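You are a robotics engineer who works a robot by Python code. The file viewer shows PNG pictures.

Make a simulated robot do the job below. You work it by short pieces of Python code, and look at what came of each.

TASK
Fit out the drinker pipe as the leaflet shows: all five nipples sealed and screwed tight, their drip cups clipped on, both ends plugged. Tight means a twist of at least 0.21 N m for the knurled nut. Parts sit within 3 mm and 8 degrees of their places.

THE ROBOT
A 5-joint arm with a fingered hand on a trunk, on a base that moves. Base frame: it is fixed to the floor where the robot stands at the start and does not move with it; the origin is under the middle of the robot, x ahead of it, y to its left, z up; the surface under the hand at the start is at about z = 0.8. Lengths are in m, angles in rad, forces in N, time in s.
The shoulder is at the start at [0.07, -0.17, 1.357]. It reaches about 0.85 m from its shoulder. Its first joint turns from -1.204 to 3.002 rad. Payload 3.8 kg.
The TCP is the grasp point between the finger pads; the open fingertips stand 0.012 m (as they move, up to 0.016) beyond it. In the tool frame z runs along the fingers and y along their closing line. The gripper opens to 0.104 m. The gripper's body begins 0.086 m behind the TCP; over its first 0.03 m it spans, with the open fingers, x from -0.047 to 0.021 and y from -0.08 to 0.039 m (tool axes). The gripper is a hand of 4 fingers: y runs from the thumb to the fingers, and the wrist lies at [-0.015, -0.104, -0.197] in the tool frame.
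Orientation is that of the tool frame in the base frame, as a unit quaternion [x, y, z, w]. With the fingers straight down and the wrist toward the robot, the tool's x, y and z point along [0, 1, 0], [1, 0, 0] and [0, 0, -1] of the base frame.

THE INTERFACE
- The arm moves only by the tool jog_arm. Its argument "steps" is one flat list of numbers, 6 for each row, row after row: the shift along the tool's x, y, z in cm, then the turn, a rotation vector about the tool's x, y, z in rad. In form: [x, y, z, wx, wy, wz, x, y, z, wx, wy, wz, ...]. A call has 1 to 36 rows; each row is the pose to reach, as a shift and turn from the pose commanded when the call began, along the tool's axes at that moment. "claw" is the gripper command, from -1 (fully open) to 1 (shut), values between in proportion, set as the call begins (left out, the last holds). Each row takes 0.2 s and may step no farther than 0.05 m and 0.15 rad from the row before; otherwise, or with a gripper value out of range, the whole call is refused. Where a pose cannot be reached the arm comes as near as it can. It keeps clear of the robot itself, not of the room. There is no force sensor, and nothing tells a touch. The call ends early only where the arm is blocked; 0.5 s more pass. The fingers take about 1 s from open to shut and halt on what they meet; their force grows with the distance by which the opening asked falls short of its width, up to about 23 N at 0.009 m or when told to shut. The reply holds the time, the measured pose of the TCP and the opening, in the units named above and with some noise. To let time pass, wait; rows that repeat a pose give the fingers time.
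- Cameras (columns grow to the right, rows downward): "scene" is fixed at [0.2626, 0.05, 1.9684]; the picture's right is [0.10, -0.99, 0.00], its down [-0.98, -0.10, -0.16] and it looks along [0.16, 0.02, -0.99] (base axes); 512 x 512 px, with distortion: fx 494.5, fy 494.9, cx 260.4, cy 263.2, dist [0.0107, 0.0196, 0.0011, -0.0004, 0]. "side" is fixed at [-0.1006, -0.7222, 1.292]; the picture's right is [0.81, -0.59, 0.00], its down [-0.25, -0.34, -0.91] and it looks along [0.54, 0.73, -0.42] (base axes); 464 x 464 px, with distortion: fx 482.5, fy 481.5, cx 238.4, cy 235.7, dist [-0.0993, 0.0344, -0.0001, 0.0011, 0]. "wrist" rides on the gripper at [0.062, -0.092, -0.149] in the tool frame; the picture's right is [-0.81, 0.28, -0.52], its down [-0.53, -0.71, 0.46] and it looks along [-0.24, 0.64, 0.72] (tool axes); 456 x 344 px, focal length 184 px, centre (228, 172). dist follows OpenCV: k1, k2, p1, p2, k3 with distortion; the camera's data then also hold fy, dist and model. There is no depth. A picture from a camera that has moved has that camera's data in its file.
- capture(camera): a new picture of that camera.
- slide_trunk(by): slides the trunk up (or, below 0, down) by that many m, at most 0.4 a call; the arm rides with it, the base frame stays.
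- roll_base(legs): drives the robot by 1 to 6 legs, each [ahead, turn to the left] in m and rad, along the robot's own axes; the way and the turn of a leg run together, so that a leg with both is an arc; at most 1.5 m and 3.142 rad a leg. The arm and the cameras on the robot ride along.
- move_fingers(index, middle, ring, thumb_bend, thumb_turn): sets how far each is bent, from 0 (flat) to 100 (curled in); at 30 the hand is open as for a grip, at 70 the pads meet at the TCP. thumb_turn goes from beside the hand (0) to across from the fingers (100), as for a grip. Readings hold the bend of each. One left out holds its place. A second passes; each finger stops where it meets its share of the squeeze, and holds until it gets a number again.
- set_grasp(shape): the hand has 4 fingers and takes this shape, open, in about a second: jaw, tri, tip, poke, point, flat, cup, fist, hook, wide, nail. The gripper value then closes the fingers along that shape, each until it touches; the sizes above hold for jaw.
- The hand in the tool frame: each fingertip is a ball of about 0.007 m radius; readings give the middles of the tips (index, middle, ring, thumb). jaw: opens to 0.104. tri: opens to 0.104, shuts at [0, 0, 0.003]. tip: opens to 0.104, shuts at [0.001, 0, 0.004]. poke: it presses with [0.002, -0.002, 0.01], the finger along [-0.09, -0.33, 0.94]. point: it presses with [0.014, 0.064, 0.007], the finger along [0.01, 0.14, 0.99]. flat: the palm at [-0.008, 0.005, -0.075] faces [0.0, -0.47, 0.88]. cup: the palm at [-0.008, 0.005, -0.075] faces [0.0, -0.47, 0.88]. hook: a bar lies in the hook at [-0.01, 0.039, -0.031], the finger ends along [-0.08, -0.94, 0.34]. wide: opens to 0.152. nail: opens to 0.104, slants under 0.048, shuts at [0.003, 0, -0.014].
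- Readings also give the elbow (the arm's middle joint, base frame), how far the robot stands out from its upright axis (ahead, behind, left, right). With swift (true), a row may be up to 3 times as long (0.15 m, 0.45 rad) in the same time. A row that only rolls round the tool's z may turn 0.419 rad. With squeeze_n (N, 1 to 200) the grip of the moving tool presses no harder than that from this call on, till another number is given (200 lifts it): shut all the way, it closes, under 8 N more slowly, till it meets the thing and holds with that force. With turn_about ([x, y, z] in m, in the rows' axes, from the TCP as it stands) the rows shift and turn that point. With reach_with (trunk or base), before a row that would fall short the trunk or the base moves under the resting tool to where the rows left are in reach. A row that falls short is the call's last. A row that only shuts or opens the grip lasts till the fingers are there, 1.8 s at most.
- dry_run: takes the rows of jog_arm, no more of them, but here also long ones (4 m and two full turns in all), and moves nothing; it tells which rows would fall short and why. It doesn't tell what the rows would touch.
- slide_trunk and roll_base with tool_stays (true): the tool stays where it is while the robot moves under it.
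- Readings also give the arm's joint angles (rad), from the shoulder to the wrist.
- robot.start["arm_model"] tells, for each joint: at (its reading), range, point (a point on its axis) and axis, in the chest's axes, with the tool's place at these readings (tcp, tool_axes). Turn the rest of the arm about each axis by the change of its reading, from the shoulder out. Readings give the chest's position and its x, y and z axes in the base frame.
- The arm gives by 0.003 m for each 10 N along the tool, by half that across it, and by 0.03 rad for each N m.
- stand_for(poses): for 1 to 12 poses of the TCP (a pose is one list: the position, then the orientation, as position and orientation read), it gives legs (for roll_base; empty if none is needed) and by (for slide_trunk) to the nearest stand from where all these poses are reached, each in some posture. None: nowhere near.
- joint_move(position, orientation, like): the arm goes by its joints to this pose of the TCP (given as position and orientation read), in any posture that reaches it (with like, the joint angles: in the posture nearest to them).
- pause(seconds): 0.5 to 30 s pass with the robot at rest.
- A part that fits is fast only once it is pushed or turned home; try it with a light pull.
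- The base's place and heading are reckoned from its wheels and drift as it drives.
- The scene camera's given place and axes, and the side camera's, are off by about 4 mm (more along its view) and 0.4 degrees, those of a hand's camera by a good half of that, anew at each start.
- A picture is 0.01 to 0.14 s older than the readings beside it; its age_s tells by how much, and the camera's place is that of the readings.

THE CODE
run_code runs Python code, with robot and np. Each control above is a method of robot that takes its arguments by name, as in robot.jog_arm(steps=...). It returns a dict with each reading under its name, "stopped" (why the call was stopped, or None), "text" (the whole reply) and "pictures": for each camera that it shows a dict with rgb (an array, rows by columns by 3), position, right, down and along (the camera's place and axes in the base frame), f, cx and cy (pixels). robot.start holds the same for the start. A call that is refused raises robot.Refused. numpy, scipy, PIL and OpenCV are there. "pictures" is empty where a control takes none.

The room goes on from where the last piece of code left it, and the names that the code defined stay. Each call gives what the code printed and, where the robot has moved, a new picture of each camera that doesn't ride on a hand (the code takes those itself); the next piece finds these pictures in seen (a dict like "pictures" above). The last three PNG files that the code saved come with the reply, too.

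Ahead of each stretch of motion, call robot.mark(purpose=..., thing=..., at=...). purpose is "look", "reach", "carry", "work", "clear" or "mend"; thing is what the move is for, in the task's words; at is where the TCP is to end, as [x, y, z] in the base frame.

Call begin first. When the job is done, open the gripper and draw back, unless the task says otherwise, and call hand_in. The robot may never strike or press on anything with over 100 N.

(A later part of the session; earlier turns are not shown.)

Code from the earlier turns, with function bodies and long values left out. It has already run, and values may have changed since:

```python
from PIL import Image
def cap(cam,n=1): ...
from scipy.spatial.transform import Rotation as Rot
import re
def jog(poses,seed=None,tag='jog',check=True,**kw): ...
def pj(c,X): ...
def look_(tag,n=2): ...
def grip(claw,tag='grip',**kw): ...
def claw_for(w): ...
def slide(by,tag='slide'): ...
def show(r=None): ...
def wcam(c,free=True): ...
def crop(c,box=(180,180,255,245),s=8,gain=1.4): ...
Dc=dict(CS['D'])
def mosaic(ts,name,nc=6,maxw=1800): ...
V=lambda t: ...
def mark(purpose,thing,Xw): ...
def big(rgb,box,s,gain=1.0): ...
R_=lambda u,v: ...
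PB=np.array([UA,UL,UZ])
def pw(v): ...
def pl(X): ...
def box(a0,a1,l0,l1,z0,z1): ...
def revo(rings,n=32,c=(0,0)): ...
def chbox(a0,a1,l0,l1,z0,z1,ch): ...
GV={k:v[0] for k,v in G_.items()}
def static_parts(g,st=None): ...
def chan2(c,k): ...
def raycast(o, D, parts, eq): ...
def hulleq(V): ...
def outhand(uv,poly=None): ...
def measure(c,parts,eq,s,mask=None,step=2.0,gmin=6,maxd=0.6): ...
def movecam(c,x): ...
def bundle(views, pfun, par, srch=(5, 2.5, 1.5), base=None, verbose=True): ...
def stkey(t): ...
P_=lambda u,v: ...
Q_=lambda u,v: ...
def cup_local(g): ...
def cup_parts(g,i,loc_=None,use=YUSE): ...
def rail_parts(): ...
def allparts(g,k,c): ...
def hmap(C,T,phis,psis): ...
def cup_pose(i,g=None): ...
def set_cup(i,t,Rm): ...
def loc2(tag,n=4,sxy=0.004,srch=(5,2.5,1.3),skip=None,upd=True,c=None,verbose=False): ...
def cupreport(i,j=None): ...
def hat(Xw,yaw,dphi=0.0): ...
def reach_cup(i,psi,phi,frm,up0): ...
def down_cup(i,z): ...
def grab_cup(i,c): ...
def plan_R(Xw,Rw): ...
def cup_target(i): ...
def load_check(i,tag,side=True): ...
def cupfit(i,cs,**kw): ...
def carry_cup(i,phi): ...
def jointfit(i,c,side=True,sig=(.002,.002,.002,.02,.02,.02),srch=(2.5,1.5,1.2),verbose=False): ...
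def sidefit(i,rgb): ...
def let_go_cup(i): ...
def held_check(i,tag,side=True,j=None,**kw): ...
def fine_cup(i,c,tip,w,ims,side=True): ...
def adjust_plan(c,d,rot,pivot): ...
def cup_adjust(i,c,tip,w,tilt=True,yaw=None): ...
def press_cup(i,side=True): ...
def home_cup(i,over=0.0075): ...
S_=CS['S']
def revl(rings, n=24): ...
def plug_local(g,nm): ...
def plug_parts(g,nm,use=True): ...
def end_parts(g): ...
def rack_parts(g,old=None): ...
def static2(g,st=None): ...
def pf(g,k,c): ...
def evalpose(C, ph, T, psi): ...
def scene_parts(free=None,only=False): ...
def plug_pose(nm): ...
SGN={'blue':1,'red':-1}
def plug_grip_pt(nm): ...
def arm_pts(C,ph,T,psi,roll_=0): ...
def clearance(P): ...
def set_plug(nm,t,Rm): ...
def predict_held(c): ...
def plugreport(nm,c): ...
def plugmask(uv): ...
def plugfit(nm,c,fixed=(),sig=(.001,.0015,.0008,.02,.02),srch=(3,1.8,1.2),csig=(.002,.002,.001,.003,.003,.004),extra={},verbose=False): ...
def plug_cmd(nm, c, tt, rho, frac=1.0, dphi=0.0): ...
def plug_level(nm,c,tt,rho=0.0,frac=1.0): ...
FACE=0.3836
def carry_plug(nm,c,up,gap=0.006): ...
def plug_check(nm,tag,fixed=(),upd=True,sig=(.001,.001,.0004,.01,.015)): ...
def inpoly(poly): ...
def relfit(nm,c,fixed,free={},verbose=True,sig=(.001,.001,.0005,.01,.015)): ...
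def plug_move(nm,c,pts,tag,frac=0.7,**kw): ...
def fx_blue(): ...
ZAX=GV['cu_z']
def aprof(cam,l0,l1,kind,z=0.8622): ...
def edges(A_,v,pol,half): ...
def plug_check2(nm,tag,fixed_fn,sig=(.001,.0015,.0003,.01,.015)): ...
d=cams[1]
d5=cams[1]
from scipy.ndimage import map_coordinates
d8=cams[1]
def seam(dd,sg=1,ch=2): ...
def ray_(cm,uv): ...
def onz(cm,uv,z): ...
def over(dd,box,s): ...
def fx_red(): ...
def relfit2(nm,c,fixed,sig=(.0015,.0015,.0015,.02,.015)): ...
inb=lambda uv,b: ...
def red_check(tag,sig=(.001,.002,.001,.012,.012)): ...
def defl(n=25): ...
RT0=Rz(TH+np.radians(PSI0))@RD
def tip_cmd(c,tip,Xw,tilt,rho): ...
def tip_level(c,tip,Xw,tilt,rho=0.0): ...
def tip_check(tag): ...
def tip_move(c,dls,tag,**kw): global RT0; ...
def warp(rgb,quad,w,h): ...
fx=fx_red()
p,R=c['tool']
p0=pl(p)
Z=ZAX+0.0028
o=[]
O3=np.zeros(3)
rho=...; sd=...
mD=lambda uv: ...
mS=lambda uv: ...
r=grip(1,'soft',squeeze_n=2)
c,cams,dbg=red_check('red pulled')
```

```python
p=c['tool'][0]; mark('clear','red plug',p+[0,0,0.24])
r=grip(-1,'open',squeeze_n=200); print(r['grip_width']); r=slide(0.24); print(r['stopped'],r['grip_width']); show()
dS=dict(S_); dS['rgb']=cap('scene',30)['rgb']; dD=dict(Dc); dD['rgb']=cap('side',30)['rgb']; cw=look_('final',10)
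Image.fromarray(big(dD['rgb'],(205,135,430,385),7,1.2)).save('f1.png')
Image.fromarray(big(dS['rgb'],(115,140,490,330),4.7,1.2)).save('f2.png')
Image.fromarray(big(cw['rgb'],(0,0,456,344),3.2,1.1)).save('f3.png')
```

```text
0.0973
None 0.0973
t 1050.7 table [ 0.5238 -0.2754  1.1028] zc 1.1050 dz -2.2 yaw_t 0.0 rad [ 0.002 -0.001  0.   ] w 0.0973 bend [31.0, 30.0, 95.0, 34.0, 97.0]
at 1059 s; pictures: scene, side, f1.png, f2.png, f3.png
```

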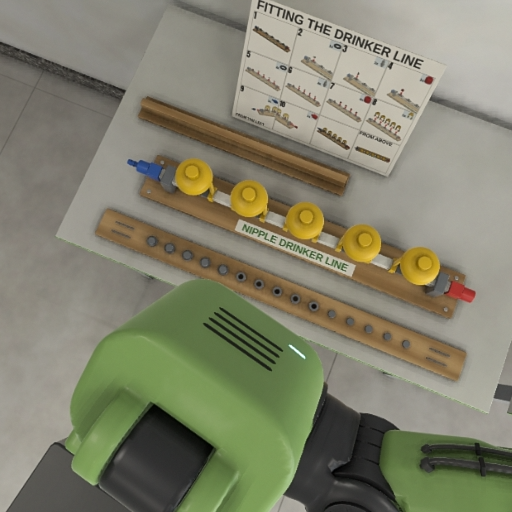

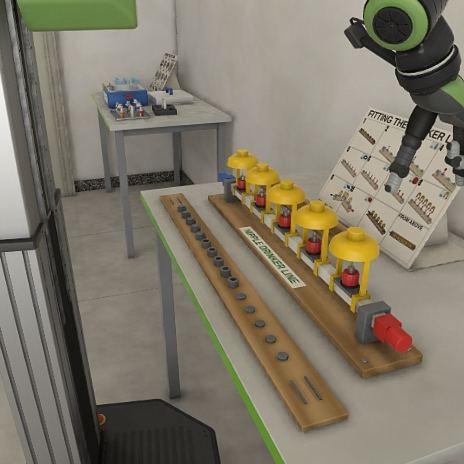

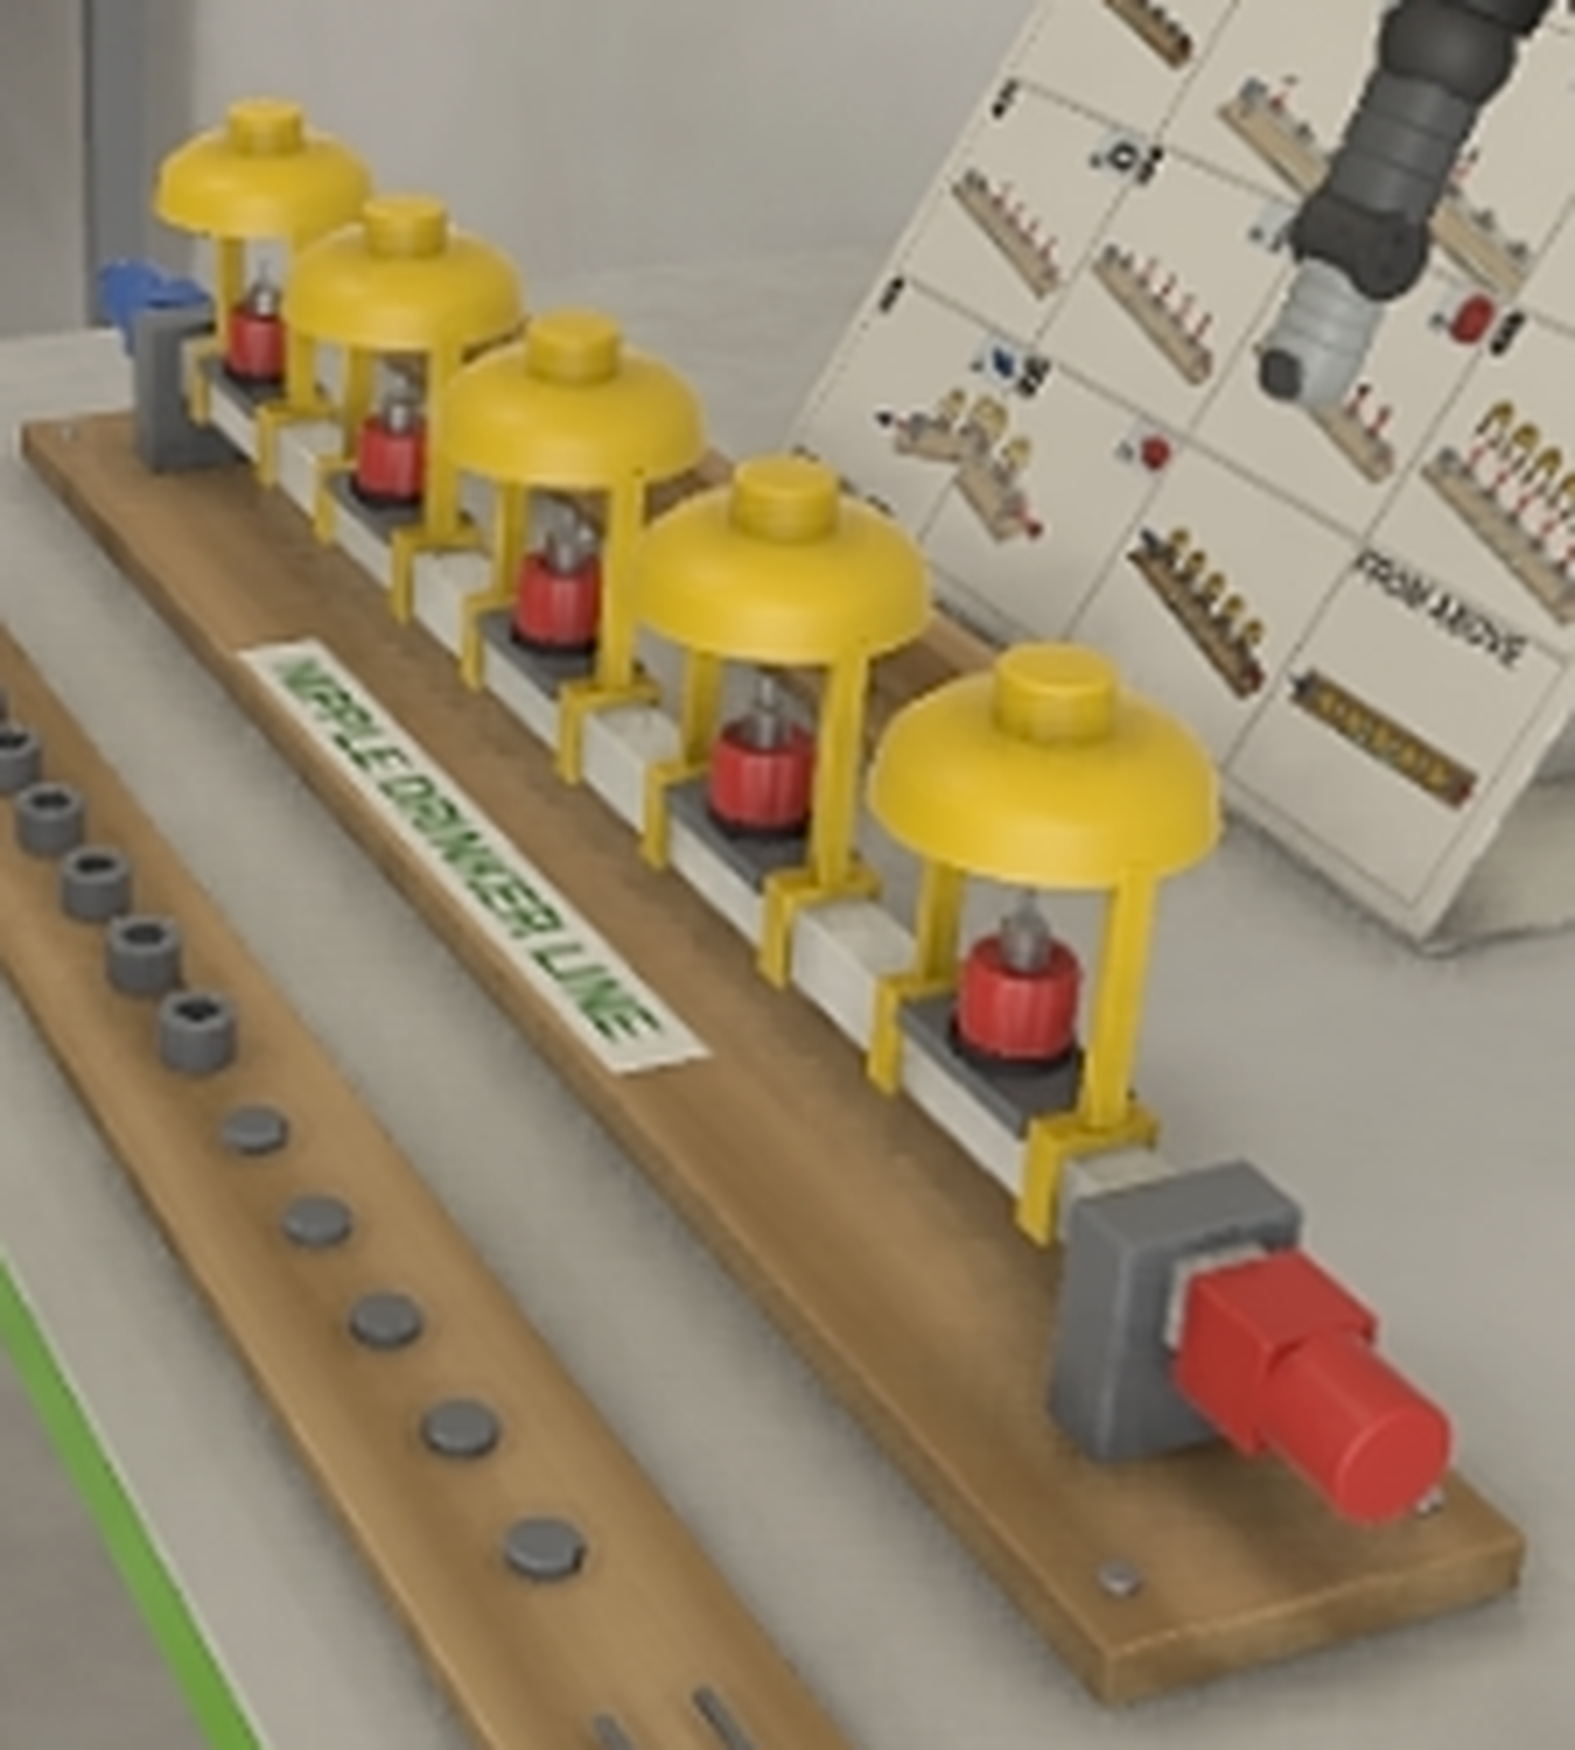

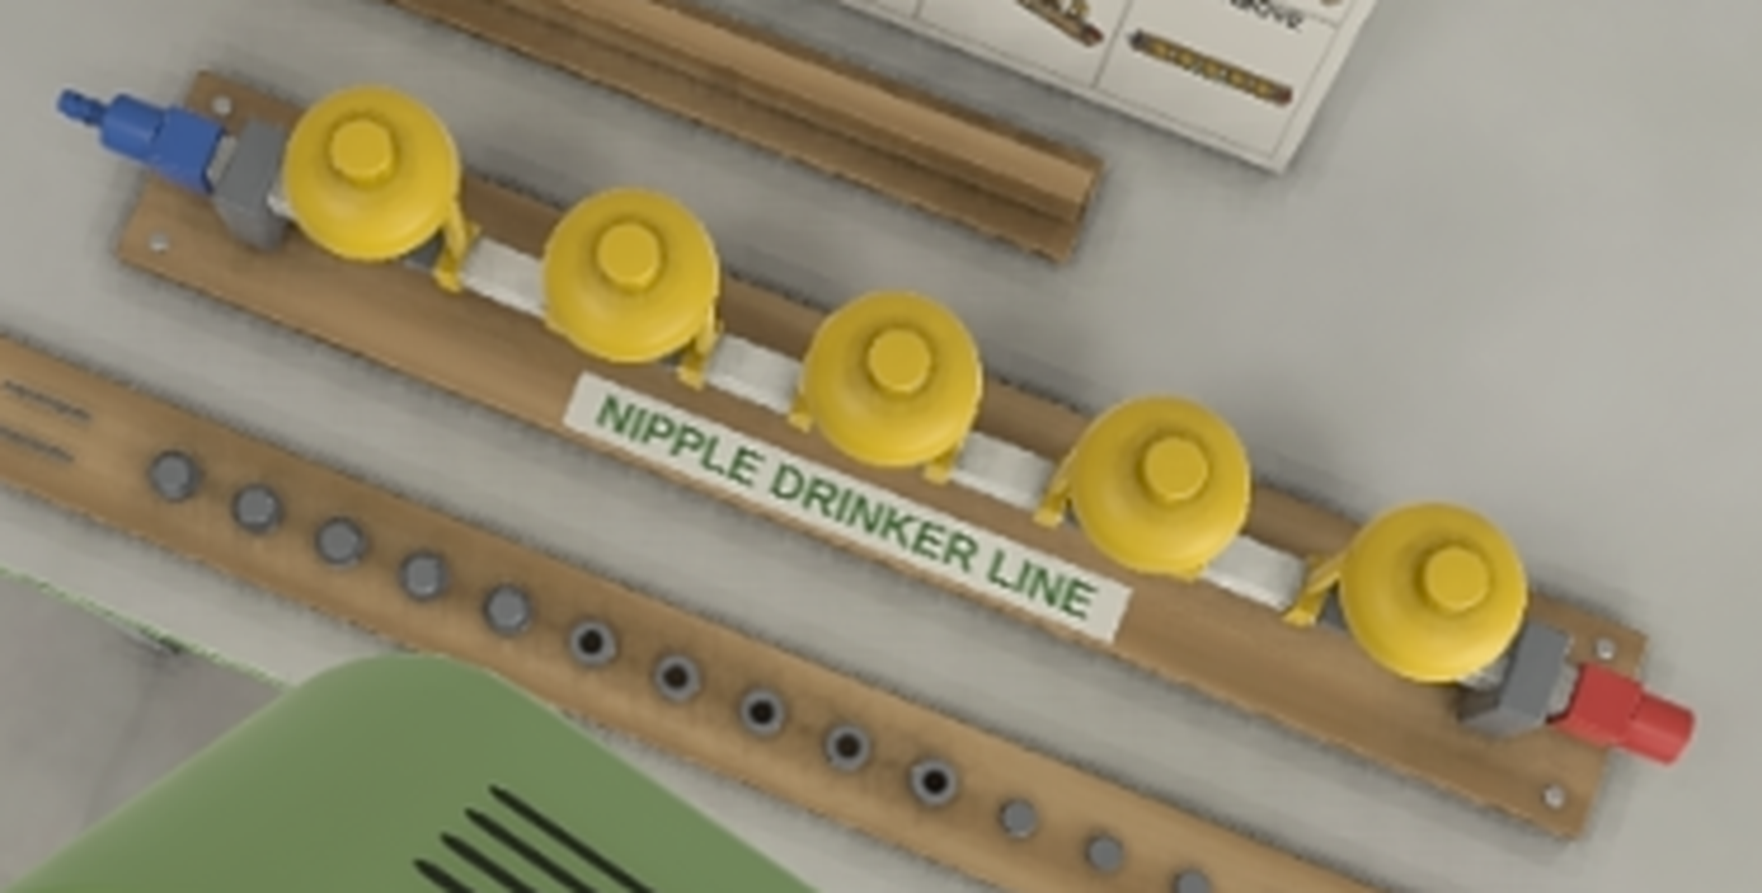

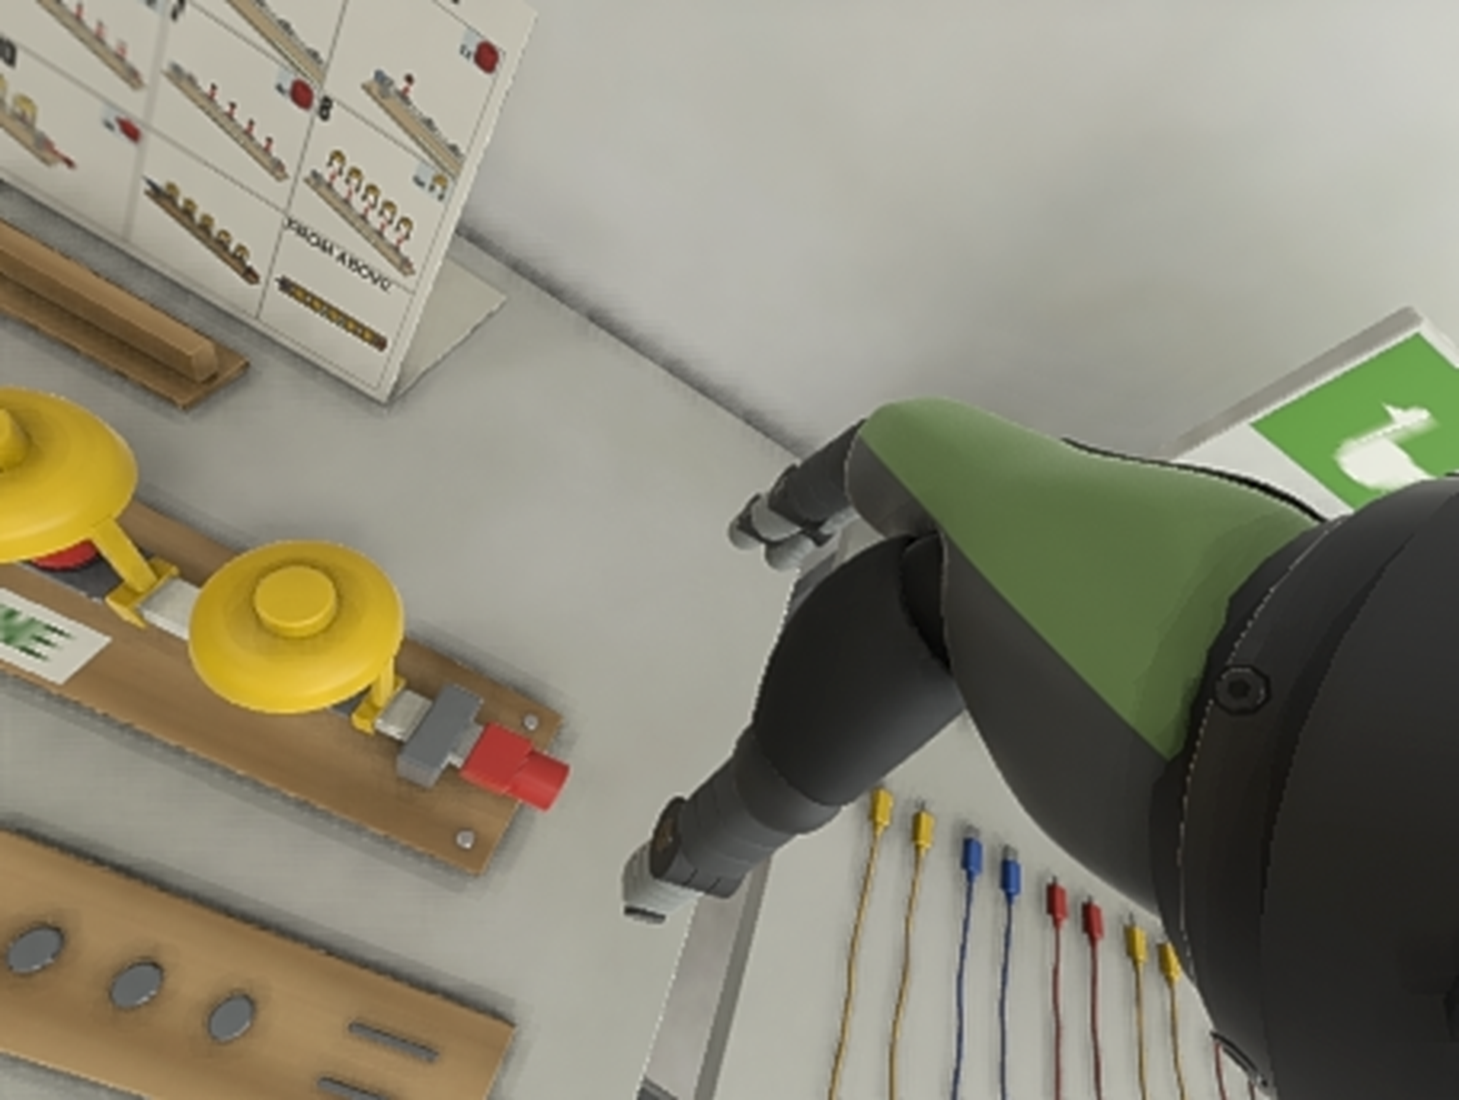

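```python
print('cup z',[round(float(sidefit(i,dD['rgb']))*1e3,1) for i in range(1,6)],'earlier',[round(float(GV[f'c{i}_z'])*1e3,1) for i in range(1,6)])
print({k:round(float(v),4) for k,v in GV.items() if re.match(r'c[1-5]_',k)} if 'import re' and (re:=__import__('re')) else '')
for nm,sg,ch in (('blue',1,2),('red',-1,0)):
    Pb=[(n,V_,cl,u if n=='cube'+nm else None) for n,V_,cl,u in end_parts(GV)]
    msk=(lambda uv:~((uv[:,0]<451)&(uv[:,1]<294))) if nm=='red' else (lambda uv:uv[:,0]<161)
    g,cb,db=bundle([dict(cam=dS,step=0.6,sig=np.array([.0007,.0007,.0003,.0001,.0001,.0001]),ss=0.7,mask=msk)],lambda g,k,cc:Pb+plug_parts(g,nm),{nm+'_l':(sg*FACE,.003),nm+'_rz':(0,.03)},srch=(3,1.8,1.2))
    s=seam(cb[0],sg,ch); base=np.interp(np.arange(17),[3,14],[s[2:5].mean(),s[13:16].mean()]); print(nm,np.round(s).astype(int),'dark width mm %.2f'%((1-s/base)[4:14].sum()))
for n_,dd in (('blue 1mm off',d),('blue pressed',d5)):
    q=dict(d8); q['rgb']=dd['rgb']; s=seam(q); base=np.interp(np.arange(17),[3,14],[s[2:5].mean(),s[13:16].mean()]); print(n_,'%.2f'%((1-s/base)[4:14].sum()))
s0=robot.start['pictures']
mosaic([big(dS['rgb'],(122,152,172,187),16,1.3),big(dS['rgb'][:,::-1],(512-482,273,512-432,308),16,1.3),big(s0['scene']['rgb'],(0,0,512,512),1.56),big(dS['rgb'],(0,0,512,512),1.56)],'m.png',2)
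```

```text
cup z [978.3, 978.6, 978.4, 978.9, 978.8] earlier [978.8, 978.8, 978.8, 978.9, 978.6]
{'c1_a': 0.0, 'c1_l': 0.259, 'c1_z': 0.9788, 'c1_rx': 0.0, 'c1_ry': 0.0, 'c1_rz': 0.0, 'c2_a': -0.0, 'c2_l': 0.1294, 'c2_z': 0.9788, 'c2_rx': 0.0, 'c2_ry': 0.0, 'c2_rz': 0.0, 'c3_a': 0.0, 'c3_l': -0.0003, 'c3_z': 0.9788, 'c3_rx': 0.0, 'c3_ry': 0.0, 'c3_rz': 0.0, 'c4_a': -0.0, 'c4_l': -0.1307, 'c4_z': 0.9789, 'c4_rx': 0.0045, 'c4_ry': 0.004, 'c4_rz': 0.0029, 'c5_a': 0.0002, 'c5_l': -0.2598, 'c5_z': 0.9786, 'c5_rx': 0.0022, 'c5_ry': 0.0041, 'c5_rz': -0.0006}
  fixed [ 0.4  0.1  0.   0.  -0.  -0. ] n 80 / 80 med 0.13
blue_l 382.9±0.7  blue_rz -7.6±14.6
blue [129 129 129 128 128 127 122 114 109 112 121 128 131 131 131 131 131] dark width mm 0.57
  fixed [-0.4  0.2 -0.   0.   0.  -0. ] n 84 / 84 med 0.16
red_l -383.3±0.7  red_rz -1.6±14.2
red [162 162 162 162 161 161 160 156 153 155 160 164 165 166 166 167 167] dark width mm 0.24
blue 1mm off 1.10
blue pressed 0.58
at 1059 s; pictures: m.png
```

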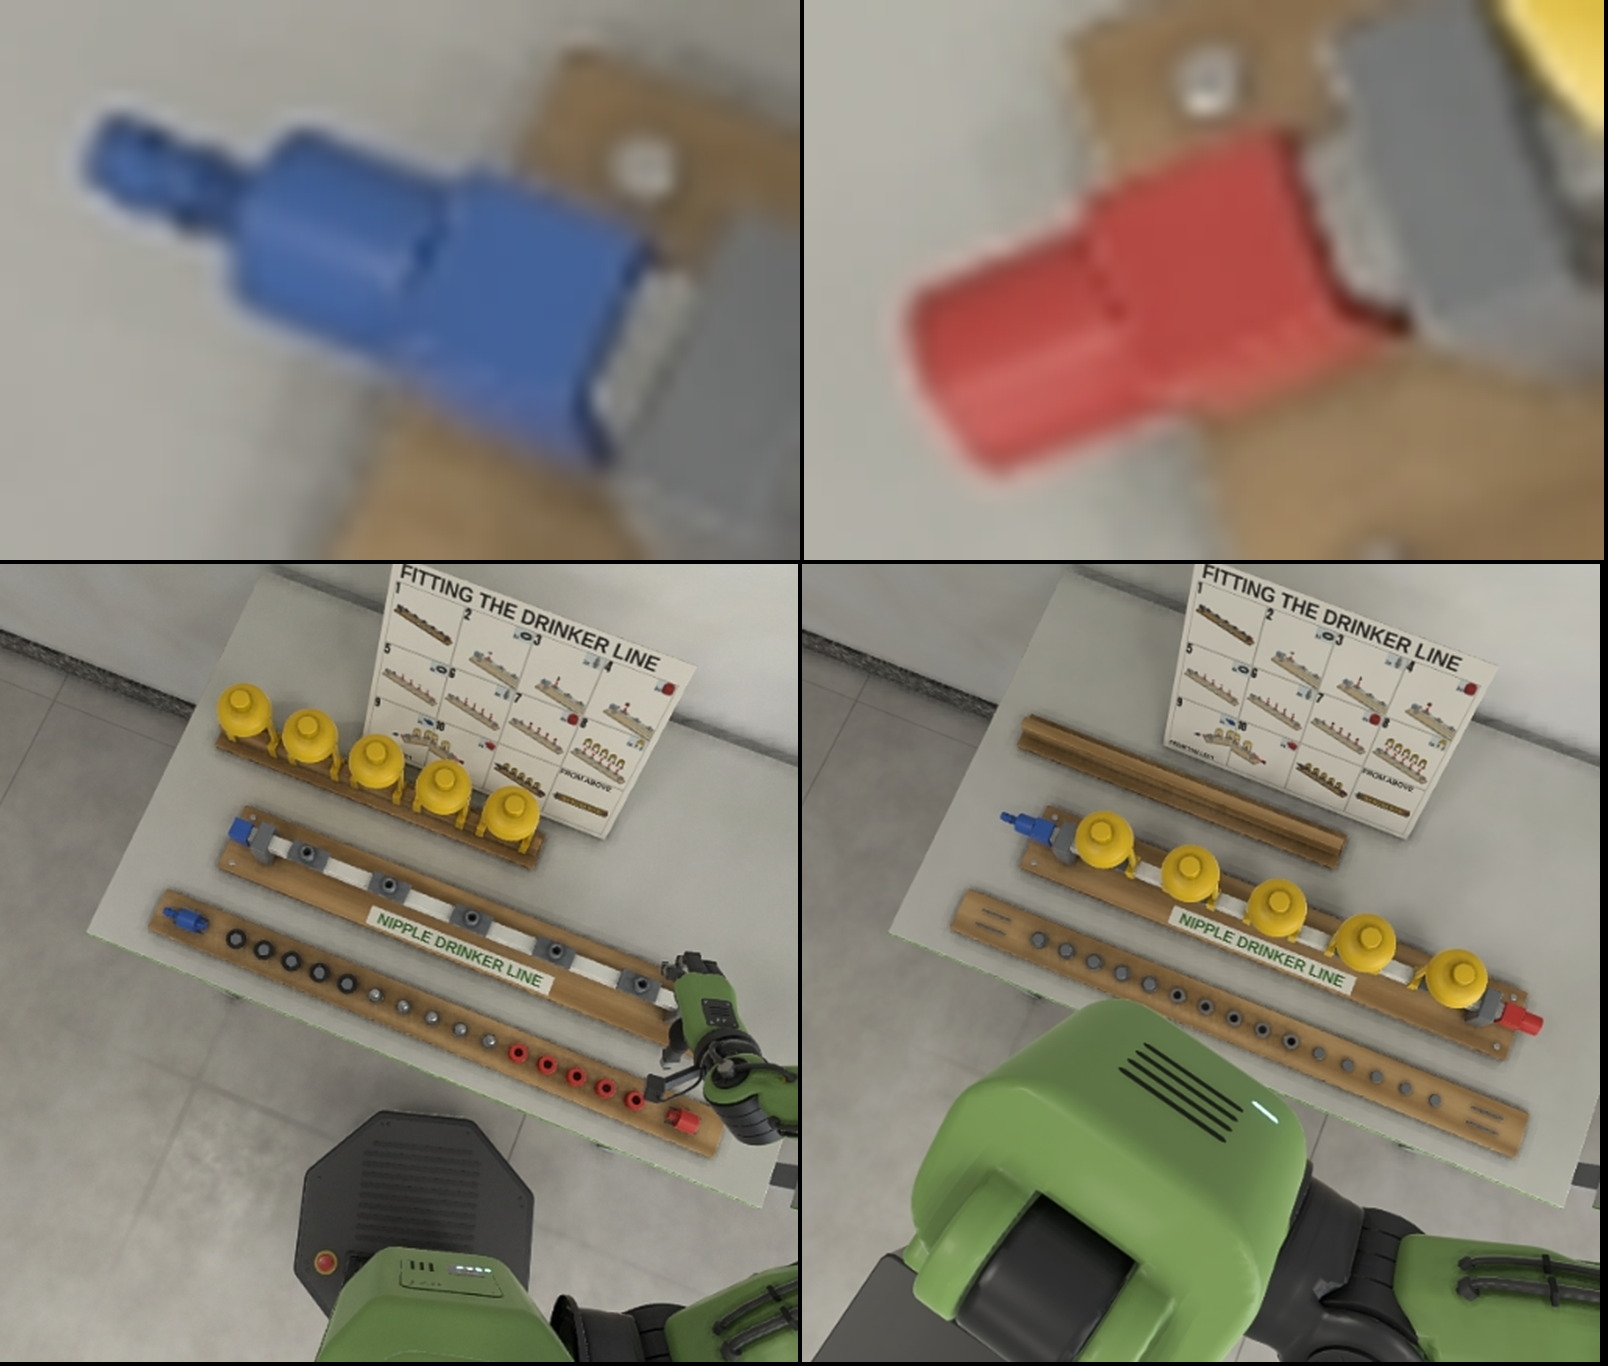

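```python
def wseam(tag,nm):
    sg=SGN[nm]; ch=2 if nm=='blue' else 0; v=V(tag); cc=wcam(v)
    # put the stored view back on the cube by a wide fit (odometry has been re-anchored since)
    Pc=[(n,V_,cl,u if n=='cube'+nm else None) for n,V_,cl,u in end_parts(GV)]+[('pipe',pw(box(-0.0118,0.0118,sg*0.30,sg*0.3545,ZAX-0.0118,ZAX+0.0118)),'white',None)]
    gg=dict(GV); gg.update({nm+'_a':0,nm+'_l':sg*FACE,nm+'_z':ZAX,nm+'_rx':0,nm+'_rz':0})
    for srch in ((7,4,2.5),(2.5,1.6,1.2)):
        g,cb,db=bundle([dict(cam=cc,mask=plugmask,step=1.2,sig=np.array([.005,.005,.001,.003,.003,.008]))],lambda g,k,c_:Pc+plug_parts(gg,nm),{},srch=srch,verbose=False); cc=cb[0]
    ls=np.arange(-0.005,0.00501,0.0005); out=[]
    for l_ in ls:
        uv=pj(cc,pw(np.array([[a_,sg*(FACE+l_),ZAX+0.0142] for a_ in np.linspace(-0.005,0.005,21)]))); out.append(map_coordinates(v['rgb'][...,ch].astype(float),[uv[:,1],uv[:,0]],order=3).mean())
    s=np.array(out); base=np.interp(np.arange(21),[4,16],[s[3:6].mean(),s[15:18].mean()]); m=db[0][0]
    print(tag.ljust(11),'cam',np.round(pl(np.array(cc['position']))*1e3),'fit %d/%d'%(((m[3]>.5)&(np.linalg.norm(m[1]-m[2],axis=1)<.5)).sum(),len(m[3])),'dark %.2f'%((1-s/base)[6:15].sum()*0.5),np.round(s[4:17]).astype(int))
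    u=pj(cc,pw(np.array([[0,sg*FACE,ZAX+0.01]])))[0]; return crop(v,(int(u[0]-22),int(u[1]-22),int(u[0]+22),int(u[1]+22)),10,1.5)
ims=[wseam(t,'blue') for t in ('b_in3','b_in4','b_in5','b_pull2','b_open')]+[wseam(t,'red') for t in ('red soft','red pulled','red eased')]
mosaic(ims,'m.png',4)
```

```text
b_in3       cam [ 100.  336. 1009.] fit 58/70 dark 0.68 [75 74 73 72 70 64 56 48 45 48 57 64 65]
b_in4       cam [ 101.  340. 1008.] fit 35/87 dark 0.02 [81 80 79 79 78 78 77 76 75 75 75 74 74]
b_in5       cam [ 103.  341. 1006.] fit 44/75 dark 0.03 [81 80 80 79 78 78 77 77 77 76 76 76 75]
b_pull2     cam [  99.  343. 1011.] fit 55/79 dark -0.15 [82 81 80 80 79 78 78 77 76 75 74 72 69]
b_open      cam [ 100.  340. 1011.] fit 72/72 dark 0.49 [80 79 78 77 74 68 60 55 57 65 70 71 70]
red soft    cam [ -80. -350. 1024.] fit 83/86 dark 0.22 [125 124 123 122 123 120 108 100 105 114 116 117 117]
red pulled  cam [ -82. -356. 1023.] fit 118/119 dark 0.26 [125 124 123 123 124 121 107  98 105 115 118 118 119]
red eased   cam [ -86. -394. 1028.] fit 134/139 dark 0.30 [136 136 136 134 127 115 111 118 128 131 131 132 133]
at 1059 s; pictures: m.png
```

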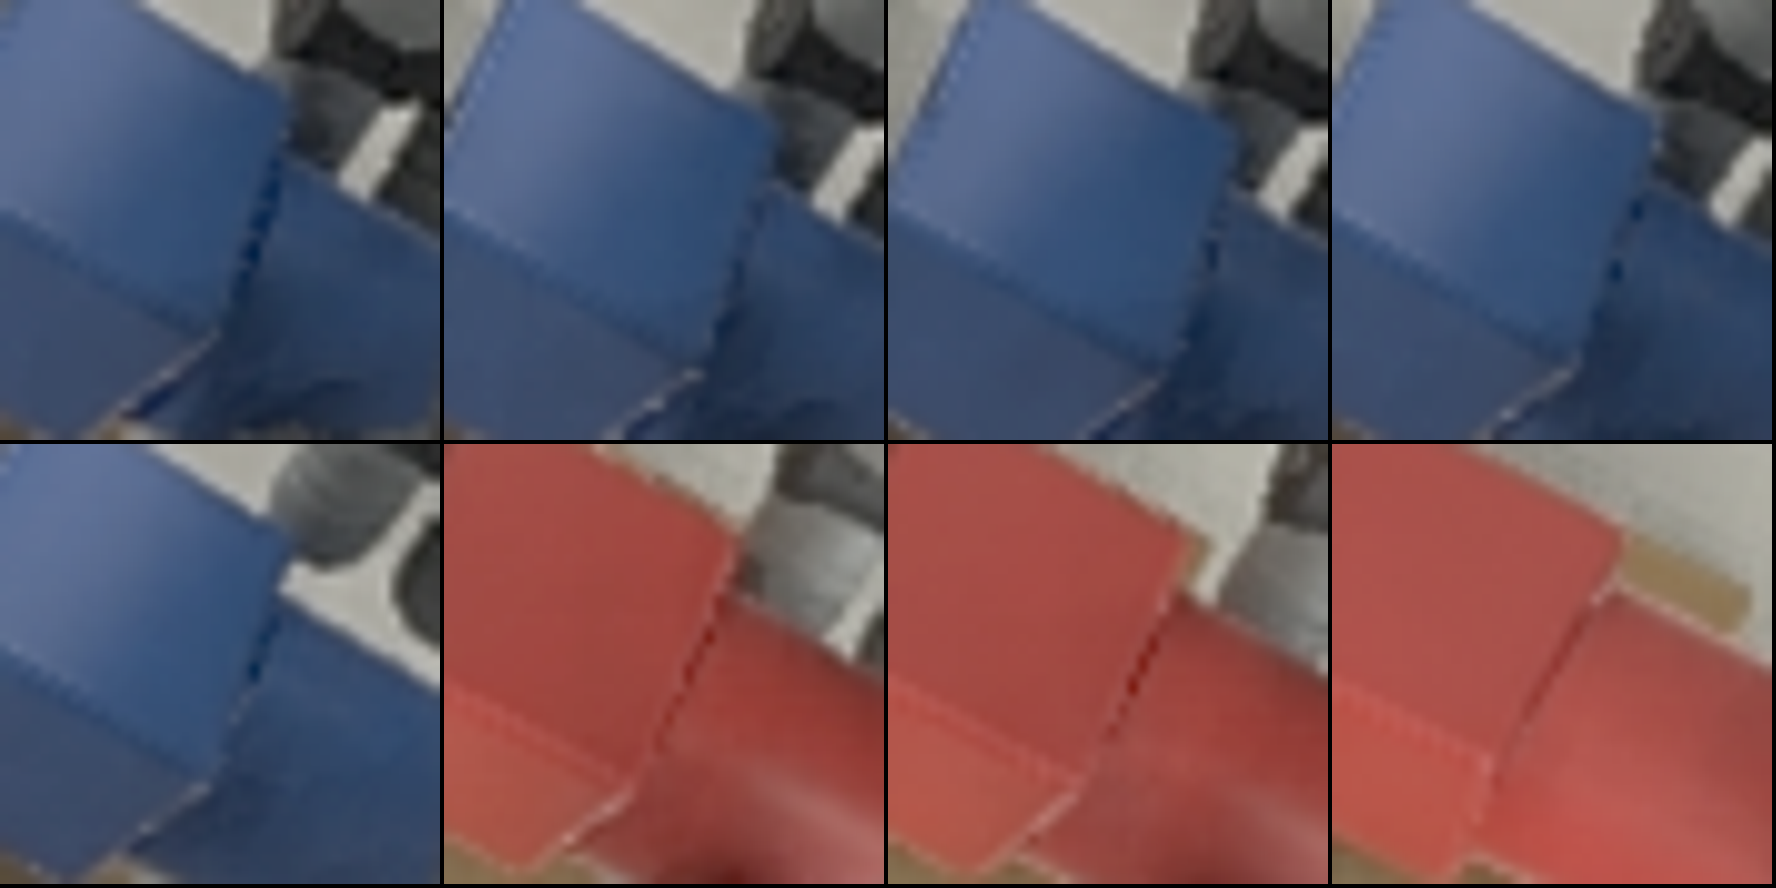

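Request:
hand_in()

```text
Handed in.
```

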